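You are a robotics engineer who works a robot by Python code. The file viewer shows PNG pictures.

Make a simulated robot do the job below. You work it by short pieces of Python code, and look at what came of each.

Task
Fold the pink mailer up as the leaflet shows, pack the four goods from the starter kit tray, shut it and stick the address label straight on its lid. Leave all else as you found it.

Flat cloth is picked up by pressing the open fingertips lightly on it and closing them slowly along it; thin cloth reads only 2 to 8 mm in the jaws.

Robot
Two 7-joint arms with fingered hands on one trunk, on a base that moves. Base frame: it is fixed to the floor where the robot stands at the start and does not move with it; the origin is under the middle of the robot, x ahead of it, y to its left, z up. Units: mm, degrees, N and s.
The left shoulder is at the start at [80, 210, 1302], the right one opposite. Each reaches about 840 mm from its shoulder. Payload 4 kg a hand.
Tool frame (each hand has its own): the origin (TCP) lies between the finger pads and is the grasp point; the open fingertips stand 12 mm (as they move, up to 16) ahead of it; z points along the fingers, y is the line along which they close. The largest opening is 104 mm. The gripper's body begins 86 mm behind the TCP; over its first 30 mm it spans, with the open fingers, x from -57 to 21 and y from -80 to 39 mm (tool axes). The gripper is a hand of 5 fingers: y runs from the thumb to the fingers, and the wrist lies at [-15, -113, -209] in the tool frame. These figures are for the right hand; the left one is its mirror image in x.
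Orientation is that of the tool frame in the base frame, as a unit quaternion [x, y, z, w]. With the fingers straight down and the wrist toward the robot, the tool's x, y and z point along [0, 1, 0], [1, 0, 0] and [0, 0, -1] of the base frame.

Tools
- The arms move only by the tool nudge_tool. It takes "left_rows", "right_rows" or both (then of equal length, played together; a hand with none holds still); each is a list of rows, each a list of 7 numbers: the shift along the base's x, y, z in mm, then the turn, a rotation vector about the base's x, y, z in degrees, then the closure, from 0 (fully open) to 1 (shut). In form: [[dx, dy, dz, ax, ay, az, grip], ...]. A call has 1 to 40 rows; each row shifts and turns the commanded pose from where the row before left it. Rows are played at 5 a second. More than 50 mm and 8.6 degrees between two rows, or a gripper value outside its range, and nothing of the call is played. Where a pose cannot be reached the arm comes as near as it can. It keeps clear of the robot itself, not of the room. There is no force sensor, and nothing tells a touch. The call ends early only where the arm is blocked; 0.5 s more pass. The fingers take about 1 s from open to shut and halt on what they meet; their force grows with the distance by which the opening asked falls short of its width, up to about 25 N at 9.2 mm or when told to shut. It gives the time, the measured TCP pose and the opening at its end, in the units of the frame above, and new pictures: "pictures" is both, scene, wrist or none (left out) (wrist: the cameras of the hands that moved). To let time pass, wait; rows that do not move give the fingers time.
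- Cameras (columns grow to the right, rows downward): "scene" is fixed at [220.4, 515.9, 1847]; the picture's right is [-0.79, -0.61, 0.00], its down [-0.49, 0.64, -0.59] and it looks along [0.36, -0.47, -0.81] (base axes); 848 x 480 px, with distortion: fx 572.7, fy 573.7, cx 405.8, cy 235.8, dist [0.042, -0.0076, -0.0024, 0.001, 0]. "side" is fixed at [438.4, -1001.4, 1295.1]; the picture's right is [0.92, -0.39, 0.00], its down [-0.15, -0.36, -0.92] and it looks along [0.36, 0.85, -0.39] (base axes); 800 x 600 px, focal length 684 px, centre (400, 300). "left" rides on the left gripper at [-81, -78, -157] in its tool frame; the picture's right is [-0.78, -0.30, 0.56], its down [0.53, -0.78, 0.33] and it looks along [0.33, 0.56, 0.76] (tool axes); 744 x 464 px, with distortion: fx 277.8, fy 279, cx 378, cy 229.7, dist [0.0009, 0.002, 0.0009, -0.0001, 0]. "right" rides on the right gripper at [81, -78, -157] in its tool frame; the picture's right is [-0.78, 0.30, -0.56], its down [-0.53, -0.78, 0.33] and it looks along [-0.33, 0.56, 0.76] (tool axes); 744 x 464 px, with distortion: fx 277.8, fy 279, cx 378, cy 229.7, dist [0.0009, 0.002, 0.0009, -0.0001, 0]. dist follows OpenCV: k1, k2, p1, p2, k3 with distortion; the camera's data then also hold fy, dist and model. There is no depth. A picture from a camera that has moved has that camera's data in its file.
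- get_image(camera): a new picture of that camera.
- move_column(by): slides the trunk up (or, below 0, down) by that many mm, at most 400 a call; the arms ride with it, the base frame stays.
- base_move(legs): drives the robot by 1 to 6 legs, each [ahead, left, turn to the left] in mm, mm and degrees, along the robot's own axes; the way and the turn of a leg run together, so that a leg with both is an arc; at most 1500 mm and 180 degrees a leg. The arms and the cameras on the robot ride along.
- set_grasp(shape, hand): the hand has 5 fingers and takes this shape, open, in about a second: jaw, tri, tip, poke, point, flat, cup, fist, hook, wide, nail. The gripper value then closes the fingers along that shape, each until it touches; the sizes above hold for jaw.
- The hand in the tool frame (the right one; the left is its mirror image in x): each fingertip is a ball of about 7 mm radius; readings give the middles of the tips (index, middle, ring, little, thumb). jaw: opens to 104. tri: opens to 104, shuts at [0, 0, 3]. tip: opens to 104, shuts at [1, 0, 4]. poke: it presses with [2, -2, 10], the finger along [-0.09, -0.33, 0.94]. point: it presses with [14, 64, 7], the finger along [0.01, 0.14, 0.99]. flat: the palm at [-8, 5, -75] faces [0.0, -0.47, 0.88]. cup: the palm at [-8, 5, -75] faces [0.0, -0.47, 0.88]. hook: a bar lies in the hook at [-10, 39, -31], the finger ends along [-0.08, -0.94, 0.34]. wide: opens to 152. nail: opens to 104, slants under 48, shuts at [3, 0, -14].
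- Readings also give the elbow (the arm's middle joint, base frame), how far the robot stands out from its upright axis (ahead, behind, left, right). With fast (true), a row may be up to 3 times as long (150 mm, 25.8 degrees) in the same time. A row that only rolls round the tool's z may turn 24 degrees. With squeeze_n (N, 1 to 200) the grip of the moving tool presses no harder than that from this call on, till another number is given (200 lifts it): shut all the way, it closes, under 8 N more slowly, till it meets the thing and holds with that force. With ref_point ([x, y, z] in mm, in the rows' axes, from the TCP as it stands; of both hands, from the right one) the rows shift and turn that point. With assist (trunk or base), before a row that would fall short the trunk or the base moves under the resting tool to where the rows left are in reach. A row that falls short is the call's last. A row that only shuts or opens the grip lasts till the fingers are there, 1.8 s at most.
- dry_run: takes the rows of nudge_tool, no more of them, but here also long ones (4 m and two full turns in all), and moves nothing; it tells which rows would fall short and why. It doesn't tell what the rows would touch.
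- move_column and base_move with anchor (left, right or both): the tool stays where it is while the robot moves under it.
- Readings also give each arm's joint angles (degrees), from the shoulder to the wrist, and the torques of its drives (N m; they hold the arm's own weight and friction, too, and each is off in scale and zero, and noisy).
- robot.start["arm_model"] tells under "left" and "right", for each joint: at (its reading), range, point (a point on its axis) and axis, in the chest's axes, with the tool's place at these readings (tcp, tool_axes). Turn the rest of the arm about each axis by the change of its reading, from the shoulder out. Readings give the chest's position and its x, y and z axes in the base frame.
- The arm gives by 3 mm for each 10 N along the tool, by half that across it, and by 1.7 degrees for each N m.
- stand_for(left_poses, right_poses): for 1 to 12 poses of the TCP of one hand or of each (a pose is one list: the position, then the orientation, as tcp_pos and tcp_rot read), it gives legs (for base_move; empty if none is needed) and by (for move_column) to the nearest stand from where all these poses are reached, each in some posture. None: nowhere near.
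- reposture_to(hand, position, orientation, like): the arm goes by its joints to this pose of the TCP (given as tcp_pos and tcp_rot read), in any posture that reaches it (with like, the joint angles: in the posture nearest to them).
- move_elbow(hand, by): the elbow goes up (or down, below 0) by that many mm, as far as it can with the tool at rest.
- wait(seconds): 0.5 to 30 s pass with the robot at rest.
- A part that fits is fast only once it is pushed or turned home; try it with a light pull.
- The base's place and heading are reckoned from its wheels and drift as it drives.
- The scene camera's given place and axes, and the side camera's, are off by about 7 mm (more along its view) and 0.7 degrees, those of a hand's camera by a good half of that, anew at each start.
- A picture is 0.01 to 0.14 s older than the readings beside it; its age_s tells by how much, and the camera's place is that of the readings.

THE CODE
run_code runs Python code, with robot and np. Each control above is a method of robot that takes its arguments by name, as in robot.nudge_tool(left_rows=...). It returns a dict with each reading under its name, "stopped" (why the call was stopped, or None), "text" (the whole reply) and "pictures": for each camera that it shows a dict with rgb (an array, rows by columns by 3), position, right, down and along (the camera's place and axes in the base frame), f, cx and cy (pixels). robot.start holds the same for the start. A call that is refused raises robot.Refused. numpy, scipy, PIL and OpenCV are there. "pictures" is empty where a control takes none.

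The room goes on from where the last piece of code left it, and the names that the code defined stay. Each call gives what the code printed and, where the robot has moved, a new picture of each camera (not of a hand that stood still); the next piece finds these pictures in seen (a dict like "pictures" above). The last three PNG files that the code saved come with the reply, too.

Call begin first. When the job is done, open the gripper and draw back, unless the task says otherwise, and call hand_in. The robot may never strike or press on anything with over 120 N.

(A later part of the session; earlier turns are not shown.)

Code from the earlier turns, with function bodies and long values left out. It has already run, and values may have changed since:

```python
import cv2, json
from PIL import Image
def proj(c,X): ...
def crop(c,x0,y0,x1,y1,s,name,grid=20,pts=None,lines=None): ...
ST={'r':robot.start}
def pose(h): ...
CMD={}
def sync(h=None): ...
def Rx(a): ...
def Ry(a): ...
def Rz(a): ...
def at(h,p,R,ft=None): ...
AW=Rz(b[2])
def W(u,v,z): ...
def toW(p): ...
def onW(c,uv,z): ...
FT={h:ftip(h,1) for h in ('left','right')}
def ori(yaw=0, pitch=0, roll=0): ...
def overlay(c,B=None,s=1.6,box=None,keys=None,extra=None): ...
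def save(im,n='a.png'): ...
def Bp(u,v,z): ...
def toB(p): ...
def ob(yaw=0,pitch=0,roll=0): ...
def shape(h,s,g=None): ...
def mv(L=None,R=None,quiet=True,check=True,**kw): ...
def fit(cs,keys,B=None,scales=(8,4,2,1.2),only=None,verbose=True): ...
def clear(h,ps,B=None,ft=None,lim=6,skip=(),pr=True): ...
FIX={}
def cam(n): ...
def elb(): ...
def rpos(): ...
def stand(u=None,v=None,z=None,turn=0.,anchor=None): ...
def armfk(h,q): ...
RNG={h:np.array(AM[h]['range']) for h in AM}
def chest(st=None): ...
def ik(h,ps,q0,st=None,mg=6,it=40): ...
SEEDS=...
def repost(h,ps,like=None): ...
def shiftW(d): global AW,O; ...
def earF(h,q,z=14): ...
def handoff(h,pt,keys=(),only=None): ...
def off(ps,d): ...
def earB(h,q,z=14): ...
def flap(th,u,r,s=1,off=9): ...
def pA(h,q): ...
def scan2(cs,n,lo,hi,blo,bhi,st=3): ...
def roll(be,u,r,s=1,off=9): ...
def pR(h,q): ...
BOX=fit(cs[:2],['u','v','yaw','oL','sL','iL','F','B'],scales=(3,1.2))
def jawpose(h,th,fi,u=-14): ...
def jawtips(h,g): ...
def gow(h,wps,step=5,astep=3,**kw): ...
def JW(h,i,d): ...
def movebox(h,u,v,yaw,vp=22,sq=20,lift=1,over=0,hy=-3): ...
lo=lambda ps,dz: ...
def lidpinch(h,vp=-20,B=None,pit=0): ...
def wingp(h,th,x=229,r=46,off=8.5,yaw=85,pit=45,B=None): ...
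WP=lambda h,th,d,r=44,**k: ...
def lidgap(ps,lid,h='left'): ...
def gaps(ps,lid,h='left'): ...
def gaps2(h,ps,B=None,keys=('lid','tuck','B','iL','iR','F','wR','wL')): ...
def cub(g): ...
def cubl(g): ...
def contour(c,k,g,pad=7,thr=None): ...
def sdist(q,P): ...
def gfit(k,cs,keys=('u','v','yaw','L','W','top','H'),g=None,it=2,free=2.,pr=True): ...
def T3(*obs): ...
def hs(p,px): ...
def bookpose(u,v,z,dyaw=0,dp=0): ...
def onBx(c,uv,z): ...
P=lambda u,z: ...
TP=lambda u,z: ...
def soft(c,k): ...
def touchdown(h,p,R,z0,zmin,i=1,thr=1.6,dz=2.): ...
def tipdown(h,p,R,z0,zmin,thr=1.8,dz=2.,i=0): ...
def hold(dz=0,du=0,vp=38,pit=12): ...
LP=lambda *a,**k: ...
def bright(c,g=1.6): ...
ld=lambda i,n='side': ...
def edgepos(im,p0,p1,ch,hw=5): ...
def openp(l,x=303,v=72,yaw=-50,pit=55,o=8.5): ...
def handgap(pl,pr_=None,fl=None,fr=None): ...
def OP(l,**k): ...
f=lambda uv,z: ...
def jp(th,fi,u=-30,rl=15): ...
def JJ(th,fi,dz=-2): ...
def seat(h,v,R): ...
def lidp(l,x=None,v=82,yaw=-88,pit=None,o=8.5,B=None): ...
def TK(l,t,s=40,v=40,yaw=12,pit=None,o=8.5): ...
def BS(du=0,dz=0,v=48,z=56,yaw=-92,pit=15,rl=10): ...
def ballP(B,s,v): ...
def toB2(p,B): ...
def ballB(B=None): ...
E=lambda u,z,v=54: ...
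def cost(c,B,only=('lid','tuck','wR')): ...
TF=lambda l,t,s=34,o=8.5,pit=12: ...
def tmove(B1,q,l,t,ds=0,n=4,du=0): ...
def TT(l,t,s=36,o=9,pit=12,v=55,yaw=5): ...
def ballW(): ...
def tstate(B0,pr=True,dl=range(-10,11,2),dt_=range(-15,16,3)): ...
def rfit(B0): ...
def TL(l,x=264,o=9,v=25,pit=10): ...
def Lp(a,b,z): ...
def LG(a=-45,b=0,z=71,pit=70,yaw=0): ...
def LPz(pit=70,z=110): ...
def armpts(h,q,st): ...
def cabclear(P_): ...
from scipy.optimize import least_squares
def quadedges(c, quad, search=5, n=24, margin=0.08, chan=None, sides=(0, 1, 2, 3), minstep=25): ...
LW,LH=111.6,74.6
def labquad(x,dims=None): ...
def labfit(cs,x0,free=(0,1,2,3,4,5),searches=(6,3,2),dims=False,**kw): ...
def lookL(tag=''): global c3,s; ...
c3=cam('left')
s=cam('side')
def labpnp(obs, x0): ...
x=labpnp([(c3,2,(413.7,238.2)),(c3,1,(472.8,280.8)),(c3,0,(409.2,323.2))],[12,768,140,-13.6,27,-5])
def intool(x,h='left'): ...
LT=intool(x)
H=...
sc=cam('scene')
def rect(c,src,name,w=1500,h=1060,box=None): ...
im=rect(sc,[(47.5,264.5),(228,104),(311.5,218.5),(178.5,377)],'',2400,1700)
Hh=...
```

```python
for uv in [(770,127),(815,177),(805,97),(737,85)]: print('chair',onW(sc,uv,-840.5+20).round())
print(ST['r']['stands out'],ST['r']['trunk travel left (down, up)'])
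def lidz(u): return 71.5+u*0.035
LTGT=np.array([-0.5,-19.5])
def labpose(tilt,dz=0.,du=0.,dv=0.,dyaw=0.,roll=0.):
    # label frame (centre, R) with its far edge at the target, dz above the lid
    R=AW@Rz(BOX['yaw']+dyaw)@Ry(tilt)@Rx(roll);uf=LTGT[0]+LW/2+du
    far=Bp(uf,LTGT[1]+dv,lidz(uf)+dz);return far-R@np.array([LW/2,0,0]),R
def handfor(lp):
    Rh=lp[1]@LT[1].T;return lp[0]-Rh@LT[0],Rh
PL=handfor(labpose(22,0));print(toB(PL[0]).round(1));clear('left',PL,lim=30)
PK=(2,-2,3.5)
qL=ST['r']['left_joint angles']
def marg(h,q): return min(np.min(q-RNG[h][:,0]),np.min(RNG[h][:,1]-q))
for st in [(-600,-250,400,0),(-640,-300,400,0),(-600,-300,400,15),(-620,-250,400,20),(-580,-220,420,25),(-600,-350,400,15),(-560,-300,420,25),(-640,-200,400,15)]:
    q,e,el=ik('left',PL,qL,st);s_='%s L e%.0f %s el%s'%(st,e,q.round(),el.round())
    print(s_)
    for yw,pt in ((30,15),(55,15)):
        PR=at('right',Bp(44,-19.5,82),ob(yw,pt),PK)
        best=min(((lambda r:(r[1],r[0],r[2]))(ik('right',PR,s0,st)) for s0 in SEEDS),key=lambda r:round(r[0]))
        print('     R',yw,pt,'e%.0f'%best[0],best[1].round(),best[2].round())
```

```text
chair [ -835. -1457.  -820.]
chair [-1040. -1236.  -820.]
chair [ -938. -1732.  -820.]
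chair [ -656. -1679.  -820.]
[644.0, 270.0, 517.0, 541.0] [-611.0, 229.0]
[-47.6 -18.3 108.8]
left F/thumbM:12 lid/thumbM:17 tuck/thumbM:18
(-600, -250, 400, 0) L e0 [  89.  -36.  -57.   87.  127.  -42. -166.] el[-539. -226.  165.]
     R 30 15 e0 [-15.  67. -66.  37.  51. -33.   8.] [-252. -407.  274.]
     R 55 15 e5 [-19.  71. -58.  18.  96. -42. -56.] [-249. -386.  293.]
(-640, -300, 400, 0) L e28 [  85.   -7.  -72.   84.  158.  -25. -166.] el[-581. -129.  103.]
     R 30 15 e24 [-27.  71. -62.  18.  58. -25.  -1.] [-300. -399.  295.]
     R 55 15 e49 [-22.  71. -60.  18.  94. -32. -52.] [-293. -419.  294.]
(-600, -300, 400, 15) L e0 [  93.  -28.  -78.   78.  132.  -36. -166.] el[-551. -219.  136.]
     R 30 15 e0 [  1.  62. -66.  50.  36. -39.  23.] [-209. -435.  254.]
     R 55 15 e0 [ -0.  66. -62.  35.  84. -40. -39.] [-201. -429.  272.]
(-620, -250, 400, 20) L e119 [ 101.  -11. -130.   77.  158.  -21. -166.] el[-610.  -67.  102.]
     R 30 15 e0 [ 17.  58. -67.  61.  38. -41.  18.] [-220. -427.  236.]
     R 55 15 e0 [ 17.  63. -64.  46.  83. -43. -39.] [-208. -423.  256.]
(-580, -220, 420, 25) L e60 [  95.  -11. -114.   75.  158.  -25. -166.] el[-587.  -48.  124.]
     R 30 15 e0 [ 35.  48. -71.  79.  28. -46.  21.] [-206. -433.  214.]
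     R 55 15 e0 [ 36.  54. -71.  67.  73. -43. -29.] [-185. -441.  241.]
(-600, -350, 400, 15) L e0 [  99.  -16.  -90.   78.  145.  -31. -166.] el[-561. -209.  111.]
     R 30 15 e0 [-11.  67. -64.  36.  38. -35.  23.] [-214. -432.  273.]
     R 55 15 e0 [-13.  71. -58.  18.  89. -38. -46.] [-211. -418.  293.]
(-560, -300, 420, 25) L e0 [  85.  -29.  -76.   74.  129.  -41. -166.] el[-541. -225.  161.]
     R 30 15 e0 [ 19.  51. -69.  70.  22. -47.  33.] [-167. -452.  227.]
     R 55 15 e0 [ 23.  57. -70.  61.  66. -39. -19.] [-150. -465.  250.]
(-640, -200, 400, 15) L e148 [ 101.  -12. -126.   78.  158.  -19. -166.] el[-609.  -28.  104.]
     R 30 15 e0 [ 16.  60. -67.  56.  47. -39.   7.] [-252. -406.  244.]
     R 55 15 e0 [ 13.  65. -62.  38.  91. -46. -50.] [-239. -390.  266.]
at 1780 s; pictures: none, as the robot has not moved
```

```python
qA=[50,20,-60,70,0,35,0]
for st in [(-600,-250,400,0),(-580,-280,420,0),(-600,-300,400,10),(-580,-300,440,10),(-600,-250,400,15),(-560,-300,440,20),(-600,-250,340,10)]:
    for s0 in (qA,[20,30,-30,60,-20,40,10]):
        q,e,el=ik('left',PL,s0,st);print('%s L e%.0f %s el%s'%(st,e,q.round(),el.round()))
    for yw,pt in ((40,15),):
        PR=at('right',Bp(44,-19.5,82),ob(yw,pt),PK)
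        best=min(((lambda r:(r[1],r[0],r[2]))(ik('right',PR,s0,st)) for s0 in SEEDS),key=lambda r:round(r[0]))
        print('     R',yw,pt,'e%.0f'%best[0],best[1].round(),best[2].round())
```

```text
(-600, -250, 400, 0) L e0 [ 61. -17. -56.  87.  -0.  31. -20.] el[-580. -118.  116.]
(-600, -250, 400, 0) L e0 [  9.  -8. -20.  87.  34.  35. -44.] el[-577.  -42.  105.]
     R 40 15 e0 [-15.  68. -64.  31.  73. -33. -20.] [-249. -404.  281.]
(-580, -280, 420, 0) L e0 [ 60. -20. -46.  86. -17.  36.  -3.] el[-568. -163.  143.]
(-580, -280, 420, 0) L e0 [ 23. -13. -23.  86.  14.  35. -25.] el[-578.  -95.  131.]
     R 40 15 e0 [-20.  67. -65.  29.  71. -30. -16.] [-237. -414.  295.]
(-600, -300, 400, 10) L e0 [ 58.  -3. -68.  82.  19.  30. -28.] el[-583.  -96.  101.]
(-600, -300, 400, 10) L e0 [  6.  -1. -19.  82.  26.  31. -33.] el[-583.  -80.  101.]
     R 40 15 e0 [ -7.  66. -65.  37.  62. -33.  -6.] [-219. -430.  273.]
(-580, -300, 440, 10) L e0 [ 55.  -8. -59.  76.   3.  37. -16.] el[-574. -121.  145.]
(-580, -300, 440, 10) L e0 [  9.  -4. -21.  76.  19.  38. -26.] el[-576.  -85.  142.]
     R 40 15 e0 [ -7.  62. -68.  39.  58. -29.  -2.] [-208. -435.  294.]
(-600, -250, 400, 15) L e0 [ 28.   8. -65.  77.  55.  41. -56.] el[-563.   10.  102.]
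(-600, -250, 400, 15) L e0 [-18.   4. -11.  77.  43.  37. -50.] el[-574.  -23.  100.]
     R 40 15 e0 [ 12.  61. -68.  56.  55. -38.  -2.] [-209. -437.  247.]
(-560, -300, 440, 20) L e0 [ 43.  -0. -67.  73.  23.  38. -29.] el[-576.  -75.  140.]
(-560, -300, 440, 20) L e0 [ -1.  -0. -23.  73.  24.  38. -30.] el[-575.  -74.  140.]
     R 40 15 e0 [ 13.  54. -70.  60.  40. -36.  13.] [-171. -458.  261.]
(-600, -250, 340, 10) L e0 [ 73.  -8. -89.  92.  36.  23. -52.] el[-582.  -68.   43.]
(-600, -250, 340, 10) L e0 [ -7.   0. -17.  92.  55.  29. -65.] el[-574.  -25.   40.]
     R 40 15 e0 [  4.  68. -65.  54.  59. -43.  -2.] [-209. -434.  219.]
at 1780 s; pictures: none, as the robot has not moved
```

```python
mv(L=[LG(-70,0,200,70),(W(-120,610,215),ori(-3,70))],step=15,astep=3);elb()
print(ST['r']['left_width'],ST['r']['left_fingertips'])
q=ST['r']['left_joint angles']
for s0 in ([q[0],q[1],q[2],q[3],0,10,0],[40,10,-40,75,20,10,-20]):
    qq,e,el=ik('left',CMD['left'],s0);print(qq.round(),e,el.round())
```

```text
elbows W [-619.7  516.1  108.5] [-517.3  -80.8  244.9] q [  69.  -15.  -48.  110.   98.  -28. -102.] [ 76.  63. -38. 136.  77. -89.  21.]
0.1 [[-5.1, 5.0, 4.2], [10.2, 4.1, 4.1], [28.3, 2.4, 0.2], [42.5, 2.4, -11.7], [-0.2, -6.4, 2.6]]
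[-14. -10.  21. 110. -54.  12.  60.] 0.131834249605273 [-643.  602.  103.]
[  8.  -9.   2. 110. -64.  15.  68.] 0.12216742759837186 [-640.  582.  102.]
at 1784 s; pictures: scene, left, side
```

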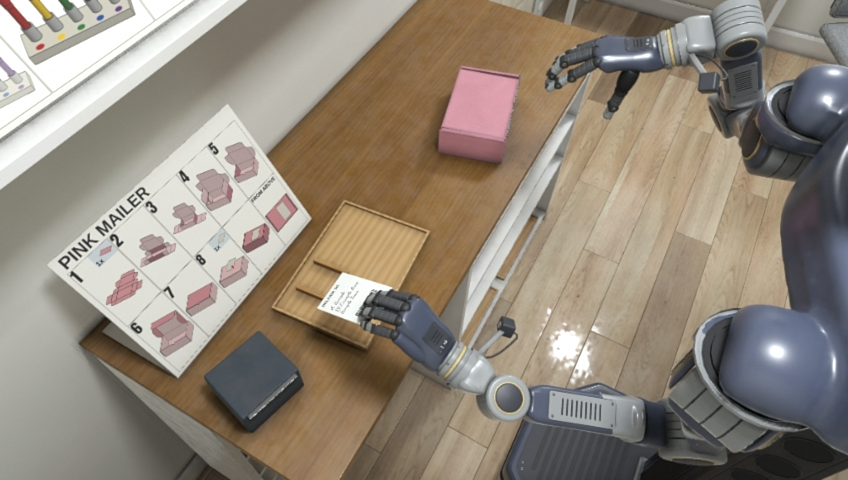

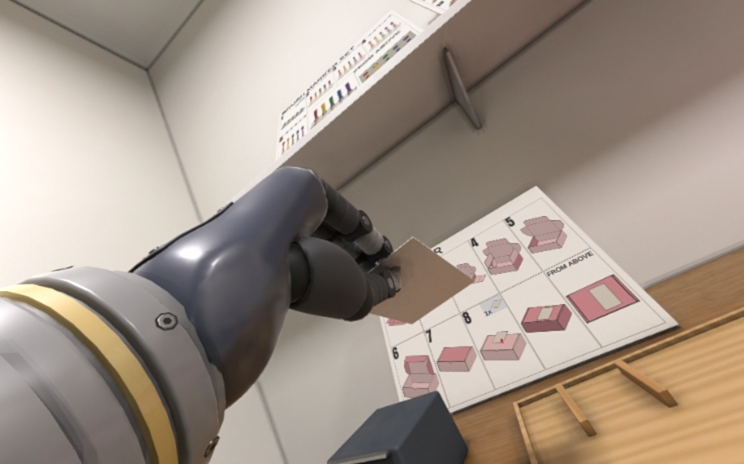

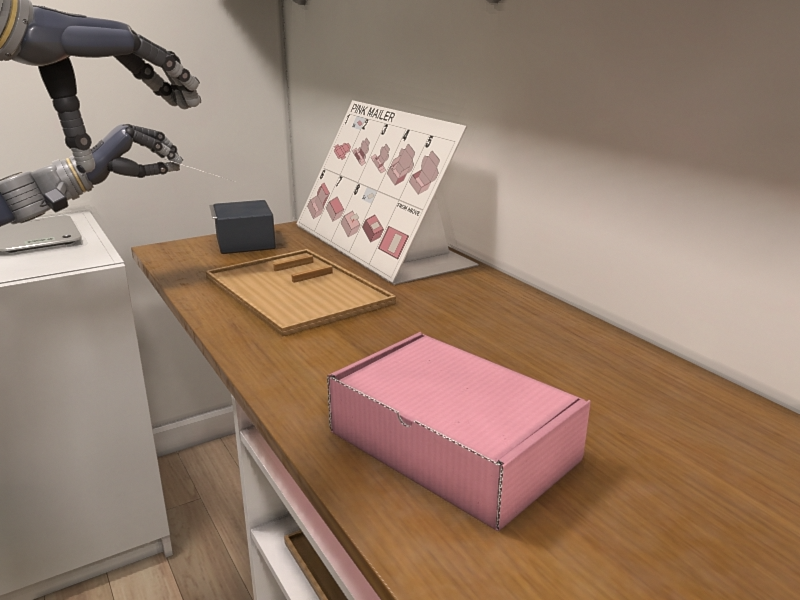

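```python
def fkW(h,q):
    c0,C=chest();p,R,_,_=armfk(h,q);return (C@p+c0,C@R)
q0=np.array(ST['r']['left_joint angles'],float)
q1=np.array([60,-8,-45,108,0,6,-5.])
for t in np.linspace(0,1,7):
    p,R=fkW('left',q0+(q1-q0)*t);Rl=AW.T@R@LT[1]
    print(toW(p).round(),'label axis',Rl[:,0].round(2).tolist(),'normal',Rl[:,2].round(2).tolist(),toW(p+R@LT[0]+R@LT[1][:,0]*56).round())
```

```text
[-120.  612.  216.] label axis [0.92, -0.05, -0.39] normal [0.39, 0.08, 0.92] [-17. 605. 179.]
[-114.  627.  187.] label axis [0.87, -0.01, -0.5] normal [0.5, 0.13, 0.86] [-16. 625. 137.]
[-111.  648.  170.] label axis [0.82, 0.06, -0.56] normal [0.54, 0.19, 0.82] [-18. 655. 113.]
[-111.  672.  167.] label axis [0.81, 0.14, -0.57] normal [0.53, 0.25, 0.81] [-19. 687. 109.]
[-111.  690.  178.] label axis [0.82, 0.21, -0.54] normal [0.48, 0.28, 0.83] [-19. 714. 124.]
[-111.  700.  198.] label axis [0.84, 0.26, -0.47] normal [0.4, 0.27, 0.88] [-16. 729. 153.]
[-110.  696.  224.] label axis [0.89, 0.27, -0.37] normal [0.32, 0.22, 0.92] [-11. 726. 189.]
at 1784 s; pictures: none, as the robot has not moved
```

```python
stand(z=500)
ps=fkW('left',q1)
repost('left',ps,like=q1);elb();sync()
print(ST['r']['left_width'],ST['r']['left_fingertips'])
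c4=cam('left');crop(c4,310,200,510,350,5,'a.png',pts=[CMD['left'][0]+CMD['left'][1]@(LT[0]+LT[1]@np.array([i*LW/2,j*LH/2,0])) for i,j in((1,1),(1,-1),(-1,-1))]);
```

```text
stand [-654.2  379.8  497.4    0.8]
Traceback (most recent call last):
  File "code289", line 3, in <module>
    repost('left',ps,like=q1);elb();sync()
    ~~~~~~^^^^^^^^^^^^^^^^^^^
  File "code43", line 4, in repost
    l=plist(ps);r=upd(robot.reposture_to(hand=h,position=l[:3],orientation=l[3:],**kw))
                      ~~~~~~~~~~~~~~~~~~^^^^^^^^^^^^^^^^^^^^^^^^^^^^^^^^^^^^^^^^^^^^^^
Refused: it found no way there; nothing moved
at 1785 s; pictures: scene, right, left, side
```

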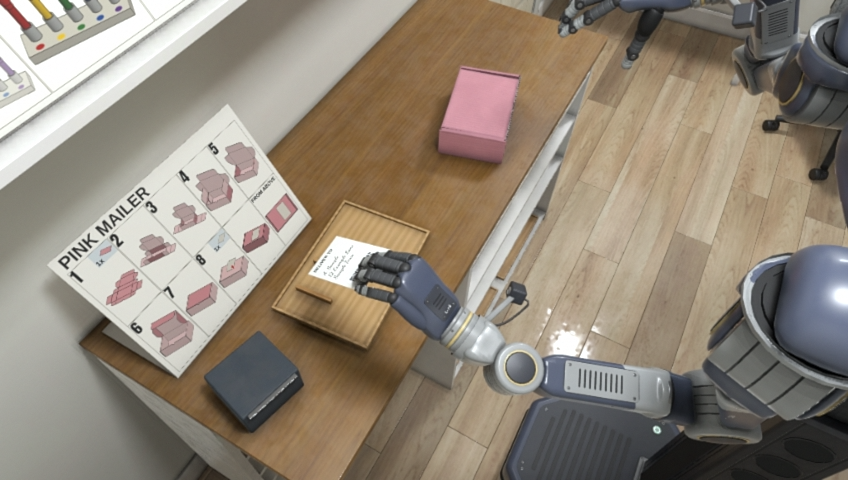

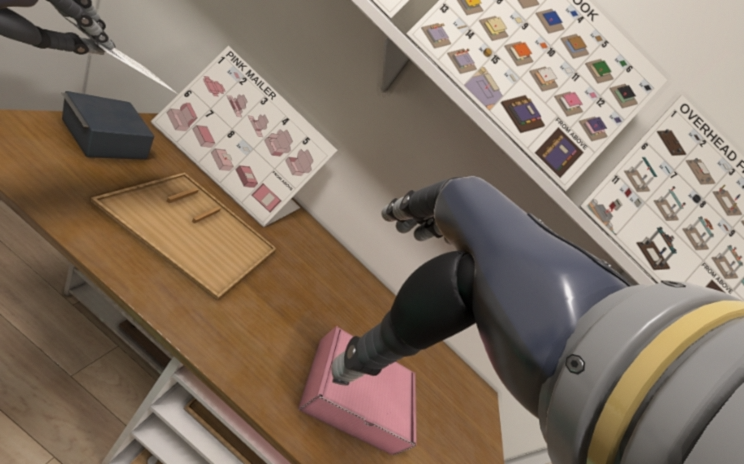

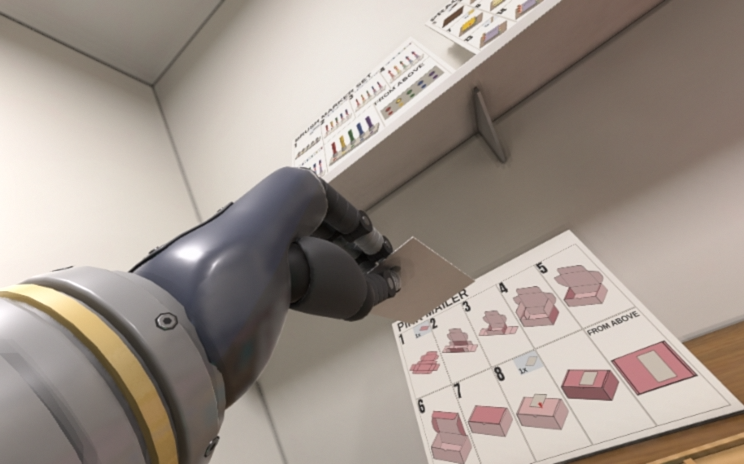

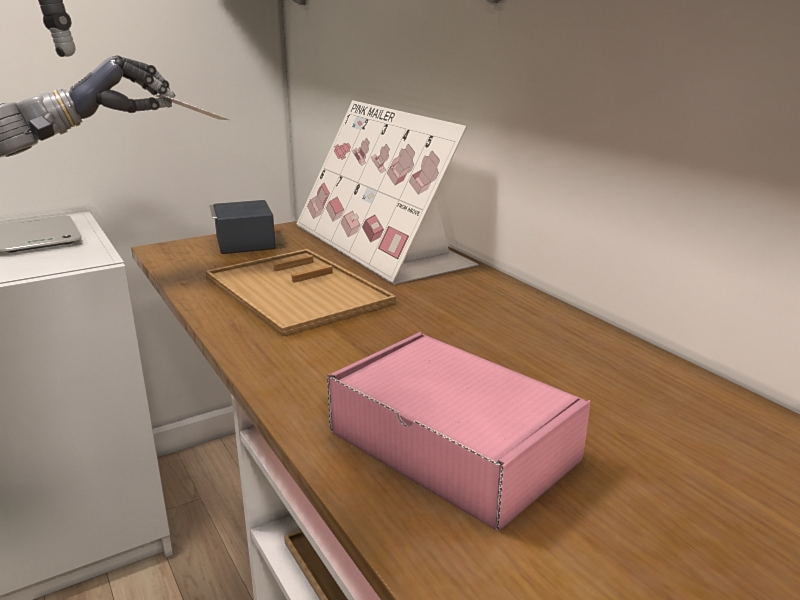

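```python
q0=np.array(ST['r']['left_joint angles'],float)
for qq in ([65,-11,-46,109,70,-10,-74],[60,-8,-45,108,0,6,-5.]):
    try:
        repost('left',fkW('left',np.array(qq,float)),like=qq)
    except robot.Refused as e: print('refused',e)
    elb();sync()
print(ST['r']['left_width'],ST['r']['left_fingertips'])
def handquad(ps=None):
    ps=ps or pose('left')
    return np.array([ps[0]+ps[1]@(LT[0]+LT[1]@np.array([i*LW/2,j*LH/2,0])) for i,j in((1,1),(1,-1),(-1,-1),(-1,1))])
c4=cam('left');crop(c4,310,200,510,350,5,'a.png',pts=handquad());
```

```text
left pos [ 531.9  268.  1126.5] err [ 0.3  0.1 -0.1] aerr 0.2 w 0.1 q [ 68. -12. -48. 109.  72. -12. -77.] elb [  60.   40. 1049.]
elbows W [-614.3  525.4  208.3] [-516.4  -81.4  351.1] q [ 68. -12. -48. 109.  72. -12. -77.] [ 76.  63. -38. 136.  77. -89.  21.]
refused it found no way there; nothing moved
elbows W [-614.3  525.4  208.3] [-516.4  -81.4  351.1] q [ 68. -12. -48. 109.  72. -12. -77.] [ 76.  63. -38. 136.  77. -89.  21.]
0.1 [[-5.1, 5.0, 4.2], [10.2, 4.1, 4.1], [27.1, 1.7, -0.7], [42.5, 2.4, -11.7], [-0.2, -6.4, 2.6]]
at 1787 s; pictures: scene, left, side, a.png
```

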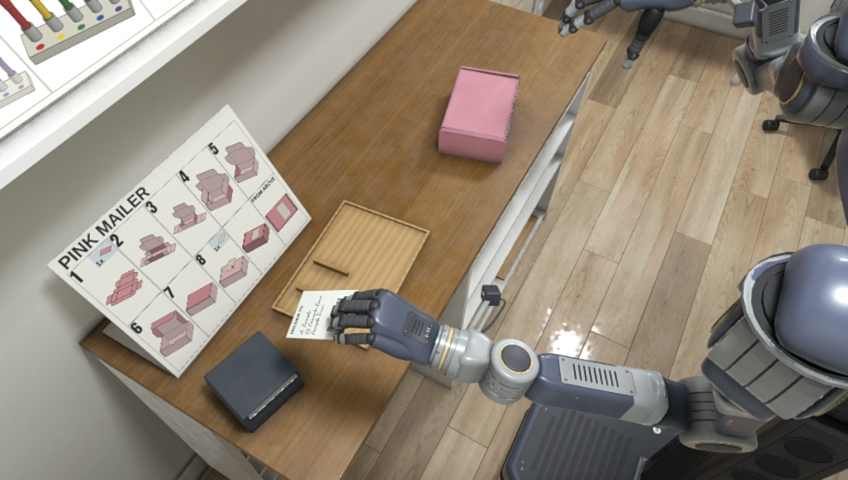

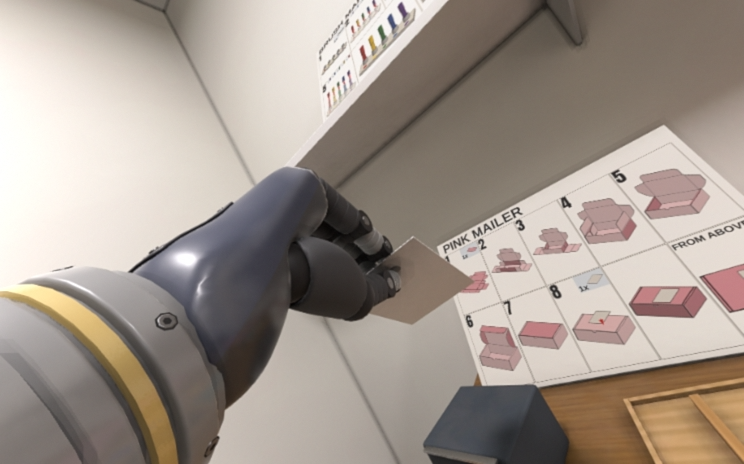

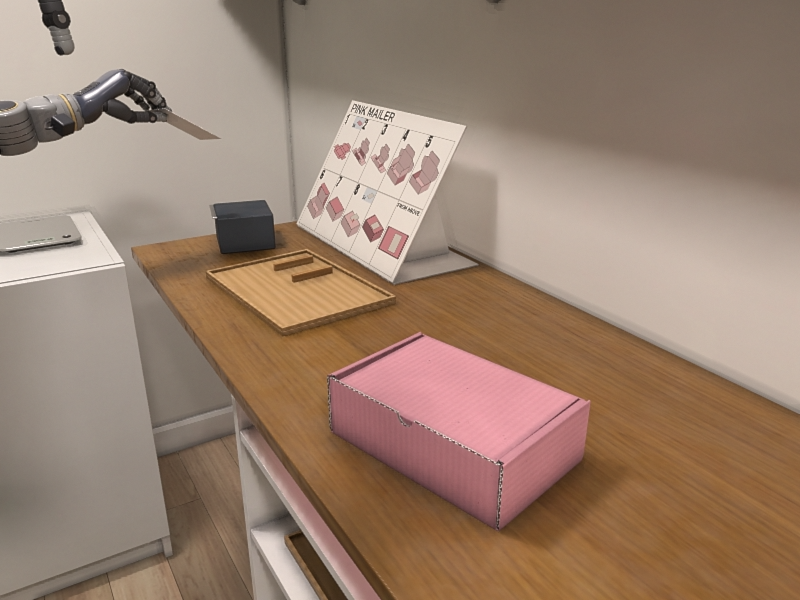

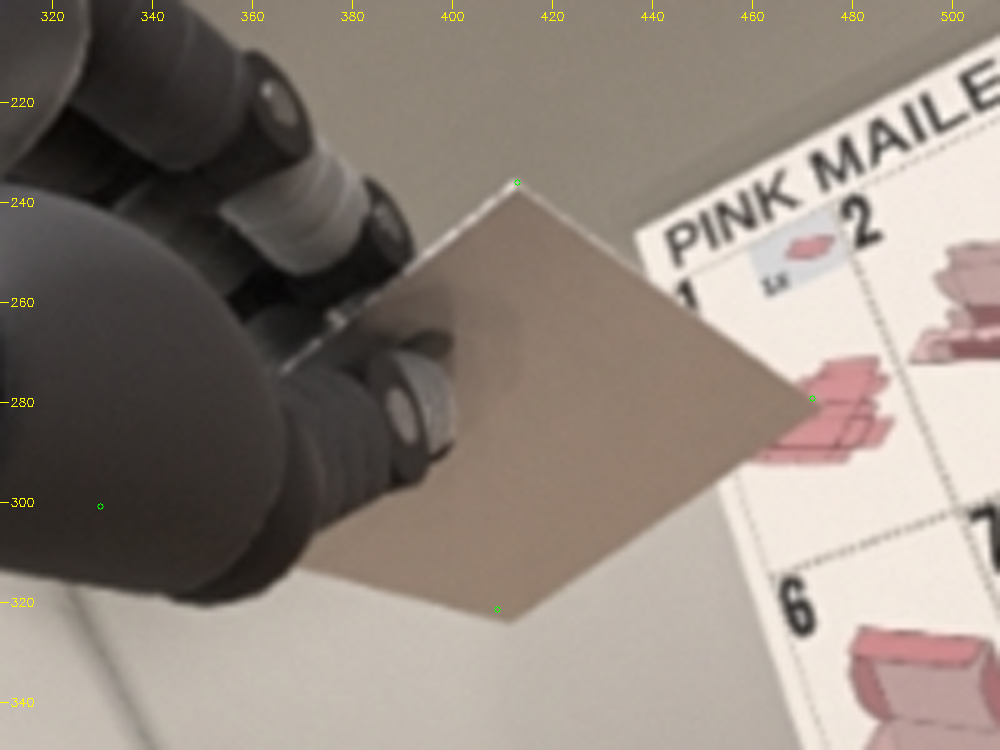

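```python
q0=np.array(ST['r']['left_joint angles'],float)
for qq in ([62,-12,-48,100,10,22,-15],[55,-8,-45,95,30,20,-35],[45,-5,-35,95,0,25,-5],[66,-12,-48,109,30,-8,-35]):
    qq=np.array(qq,float)
    print(qq,[toW(fkW('left',q0+(qq-q0)*t)[0]).round() for t in (0,.33,.66,1)])
    try:
        repost('left',fkW('left',qq),like=qq);break
    except robot.Refused as e: print('refused',e)
elb();sync()
print(ST['r']['left_width'],ST['r']['left_fingertips'])
```

```text
[ 62. -12. -48. 100.  10.  22. -15.] [array([-115.,  677.,  288.]), array([-116.,  702.,  268.]), array([-117.,  711.,  275.]), array([-116.,  690.,  299.])]
refused it found no way there; nothing moved
[ 55.  -8. -45.  95.  30.  20. -35.] [array([-115.,  677.,  288.]), array([-109.,  693.,  257.]), array([-105.,  700.,  246.]), array([-100.,  690.,  251.])]
refused it found no way there; nothing moved
[ 45.  -5. -35.  95.   0.  25.  -5.] [array([-115.,  677.,  288.]), array([-110.,  703.,  262.]), array([-104.,  705.,  273.]), array([-93., 662., 298.])]
refused it found no way there; nothing moved
[ 66. -12. -48. 109.  30.  -8. -35.] [array([-115.,  677.,  288.]), array([-114.,  679.,  279.]), array([-114.,  682.,  273.]), array([-115.,  686.,  270.])]
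left pos [ 528.  276. 1110.] err [-0.3  0.4 -0.2] aerr 0.5 w 0.1 q [ 64. -12. -46. 110.  31.  -8. -36.] elb [  53.   43. 1051.]
elbows W [-620.4  529.9  210.9] [-516.4  -81.4  351.1] q [ 64. -12. -46. 110.  31.  -8. -36.] [ 76.  63. -38. 136.  77. -89.  21.]
0.1 [[-5.1, 5.0, 4.2], [10.2, 4.1, 4.1], [27.1, 1.7, -0.7], [42.5, 2.4, -11.7], [-0.2, -6.4, 2.6]]
at 1789 s; pictures: scene, left, side
```

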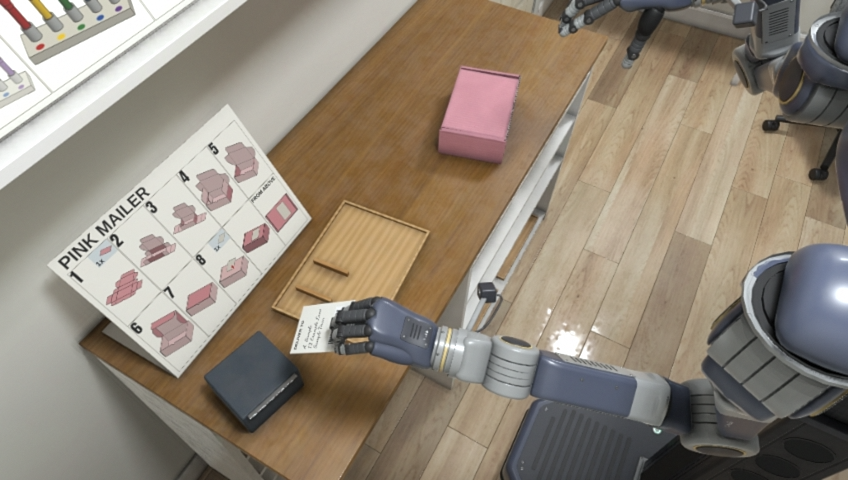

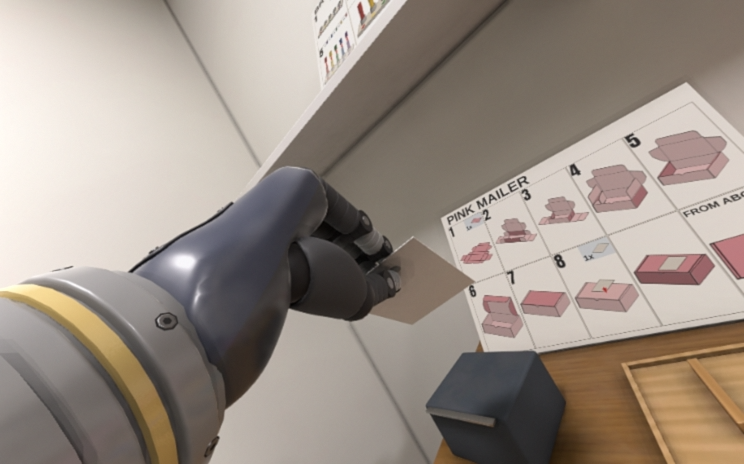

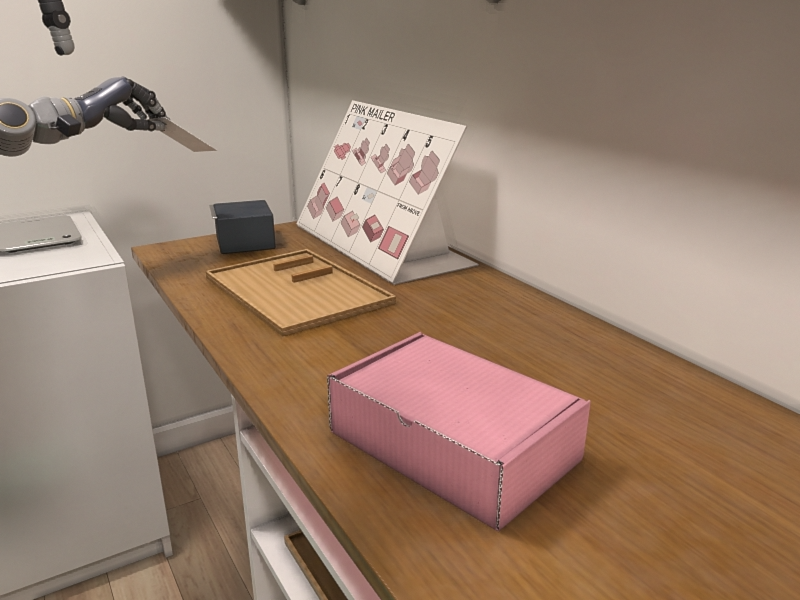

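```python
q0=np.array(ST['r']['left_joint angles'],float)
p0=fkW('left',q0)
wps=[]
for d in (8,16,24,32):
    qq=q0.copy();qq[5]+=d;qq[3]-=d*.4
    p=fkW('left',qq);wps.append((p[0]-p0[0]+CMD['left'][0],p[1]@p0[1].T@CMD['left'][1]))
print([toW(w[0]).round() for w in wps])
mv(L=wps,step=15,astep=4);elb()
```

```text
[array([-115.,  704.,  266.]), array([-118.,  721.,  262.]), array([-123.,  737.,  258.]), array([-132.,  751.,  254.])]
elbows W [-619.7  531.3  207.6] [-516.4  -81.4  351.1] q [ 66. -12. -47.  97.  30.  24. -36.] [ 76.  63. -38. 136.  77. -89.  21.]
at 1791 s; pictures: scene, left, side
```

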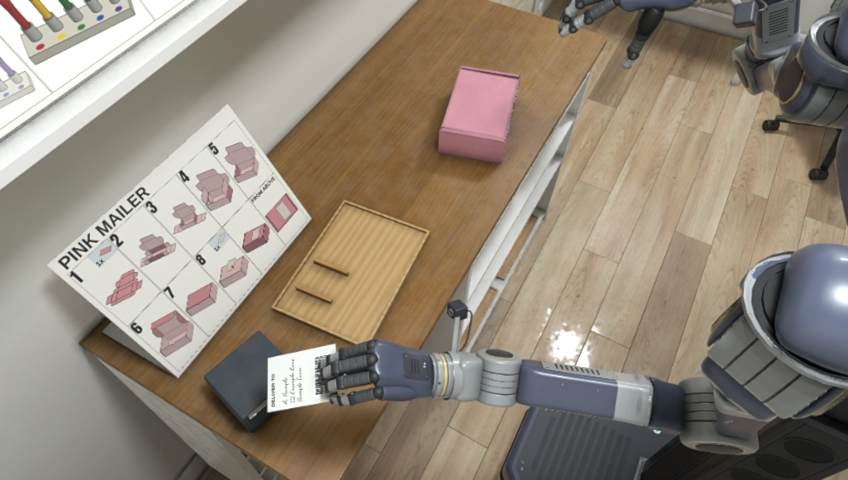

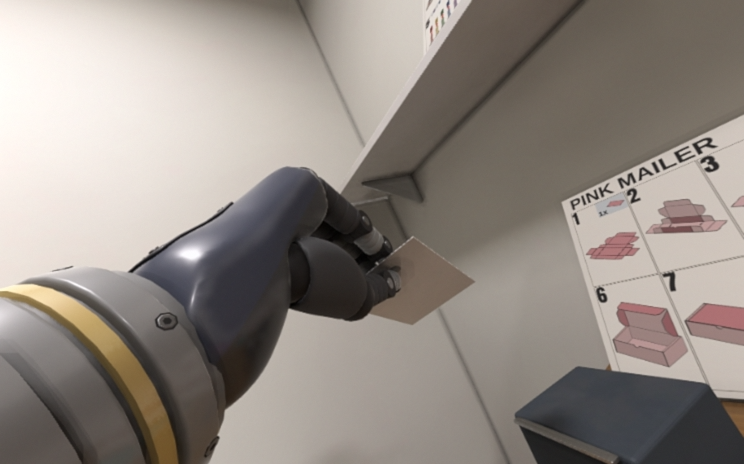

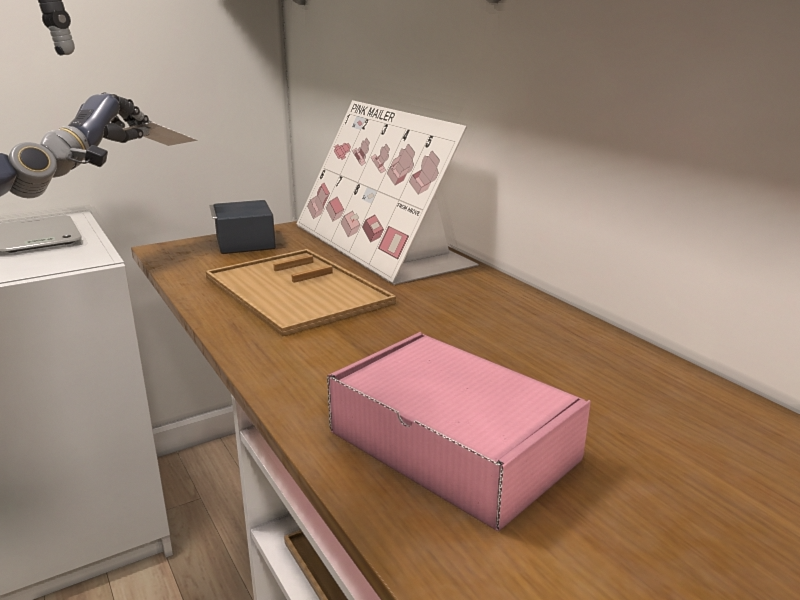

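```python
STB=(-570,-270,430,12)
def rel(ps,st):
    c0,C=chest(st);c1,C1=chest();return (c1+C1@C.T@(ps[0]-c0),C1@C.T@ps[1])
carry=rel(off(PL,(0,0,45)) if False else (PL[0]+np.array([0,0,45.]),PL[1]),STB)
print(toW(carry[0]))
mv(L=carry,step=15,astep=3);elb()
shape('right','poke')
stand(-580,-280,turn=11.2)
elb();print(toW(pose('left')[0]),toW(pose('right')[0]),ST['r']['left_fingertips'])
```

```text
[-103.7  480.7  223.4]
elbows W [-633.2  556.   205.7] [-516.4  -81.4  351.1] q [ 46. -11. -58.  88.  15.  28. -31.] [ 76.  63. -38. 136.  77. -89.  21.]
right poke 0.0 [[2.3, -1.9, 3.0], [-8.3, -3.8, -46.7], [-25.2, -7.3, -55.0], [-36.4, -9.8, -60.8], [6.4, -2.7, -40.2]]
stand [-509.7 -257.3  499.5   12.4]
elbows W [-523.2  -82.5  206.7] [-277.3 -684.4  348.4] q [ 46. -11. -58.  88.  15.  28. -31.] [ 76.  63. -38. 136.  77. -89.  22.]
[ 12.6 -51.9 222.9] [ -77.4 -397.6  447.5] [[-5.1, 5.0, 4.2], [10.2, 4.1, 4.1], [27.6, 2.4, -0.1], [42.5, 2.4, -11.7], [-0.2, -6.4, 2.6]]
at 1801 s; pictures: scene, right, left, side
```

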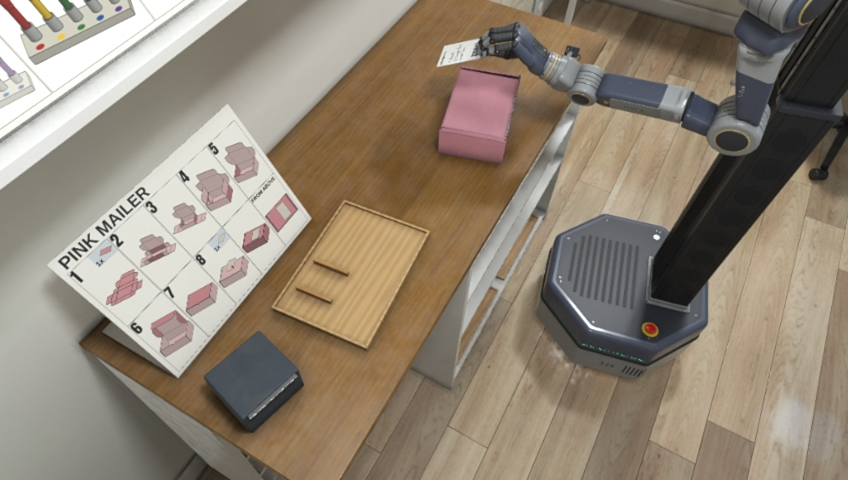

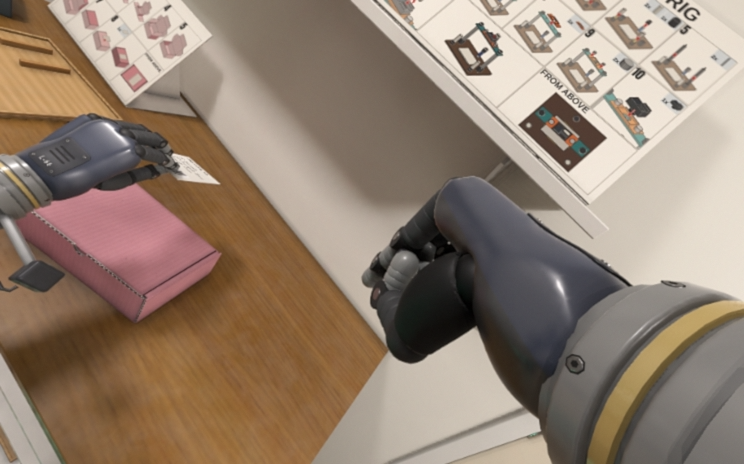

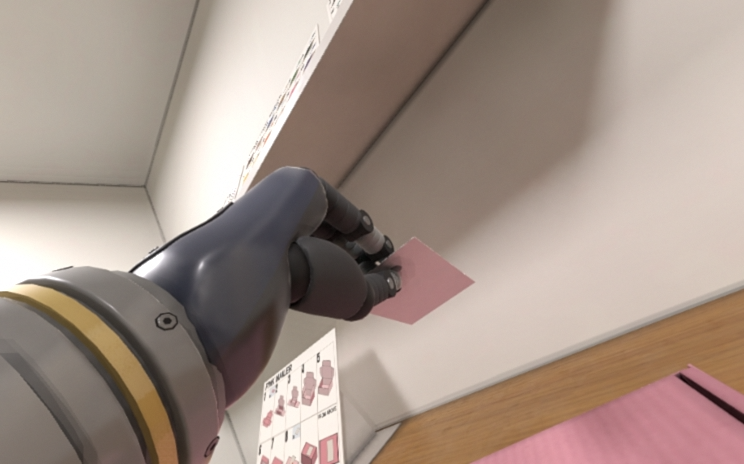

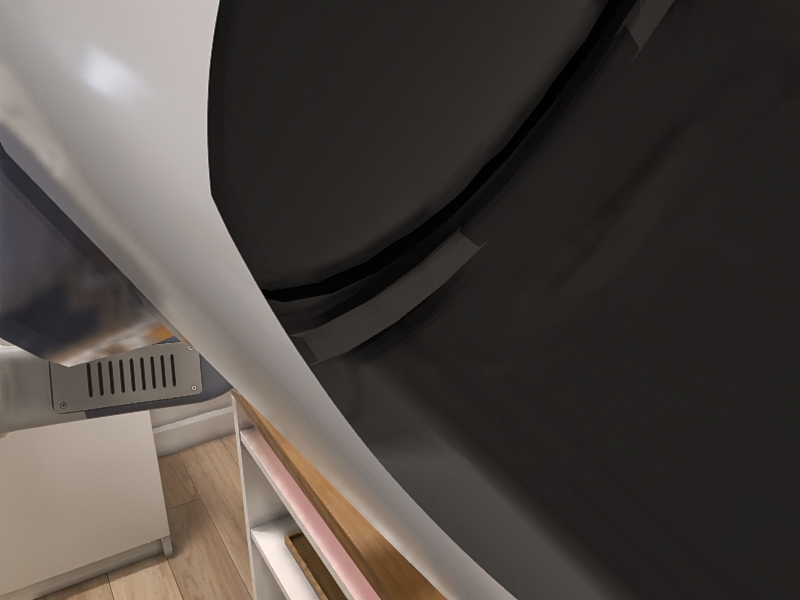

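```python
print(ST['r']['stopped'],FIX['side'][0])
stand(-570,-275)
cr=cam('right');sc=cam('scene')
B2=fit([cr],['u','v','yaw'],scales=(25,15,8,4,2,1.2))
im=overlay(cr,B2,s=2.5,box=(0,100,372,400));
save(im,'a.png') if im is not None else None
print(B2['u']-BOX['u'],B2['v']-BOX['v'],B2['yaw']-BOX['yaw'])
```

```text
None [-385.3 -530.7  435.4]
stand [-567.6 -275.8  500.4   12.3]
{'u': 0.3, 'v': -54.4, 'yaw': 15.4} med 0.60 [427]
9.264200452737665 -17.791824575529432 1.0564451249218045
at 1803 s; pictures: scene, right, left, side, a.png
```

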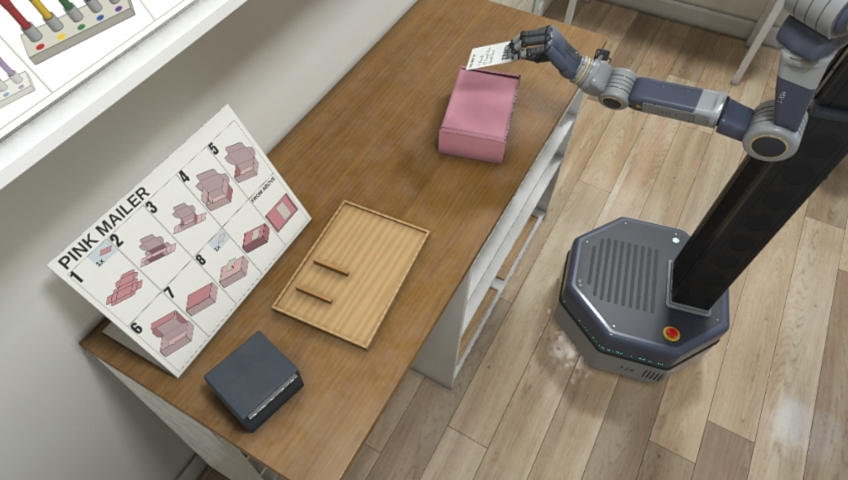

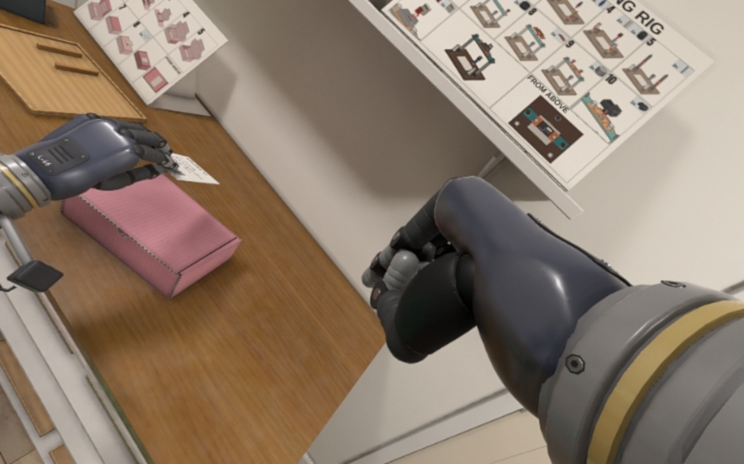

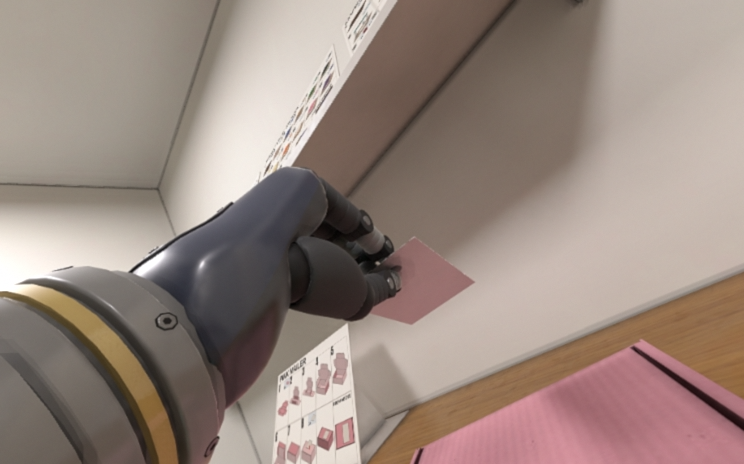

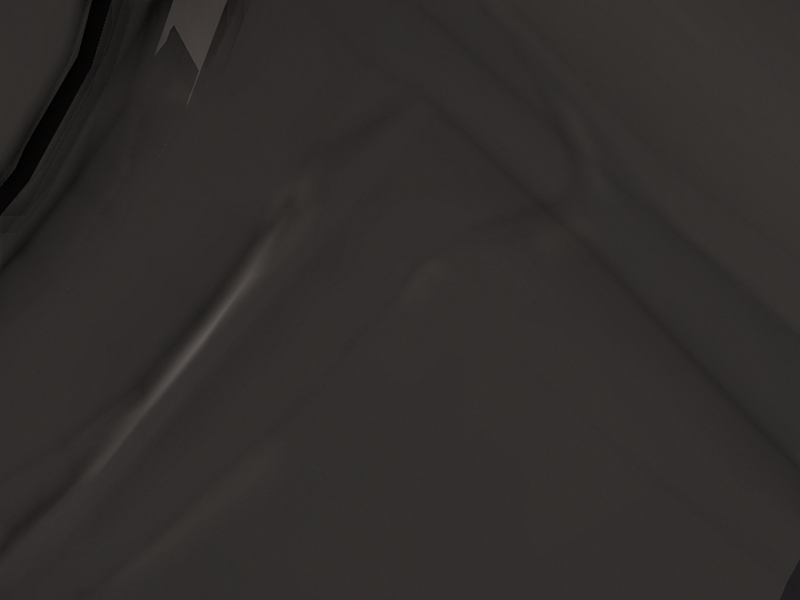

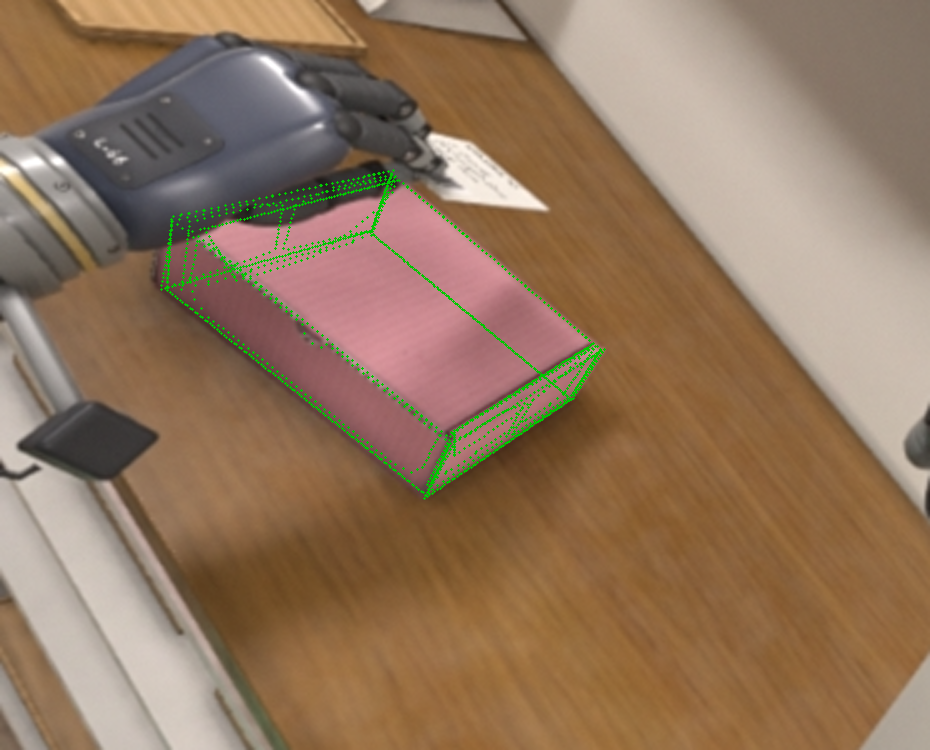

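```python
shiftW([9.3,-17.8,1.05]);sync();print(np.round(rpos(),1))
FT['right']=np.array([2.3,-1.9,3.0])
PRv=at('right',Bp(70,-90,190),ob(40,10))
print(handgap(CMD['left'],PRv))
mv(R=[(W(-20,-300,330),ob(25,15))]);elb()
stand(z=445)
print(handgap(CMD['left'],PRv))
mv(R=[PRv],step=25);elb()
print(toB(pose('left')[0]))
```

```text
[-580.9 -247.6  500.4   11.2]
indexP-cam 85
elbows W [-592.4  -70.7  207.1] [-283.7 -611.9  331.3] q [ 46. -11. -58.  88.  15.  28. -31.] [ 52.  58. -61. 107.  54. -72.   9.]
stand [-580.4 -247.5  446.2   11.2]
indexM-thumbP 120
elbows W [-594.9  -72.6  153.4] [-187.6 -461.1  323.9] q [ 46. -11. -58.  88.  15.  28. -31.] [ 12.  67. -60.  56.  62. -53. -10.]
[-51.1  -0.9 171.6]
at 1809 s; pictures: scene, right, left, side
```

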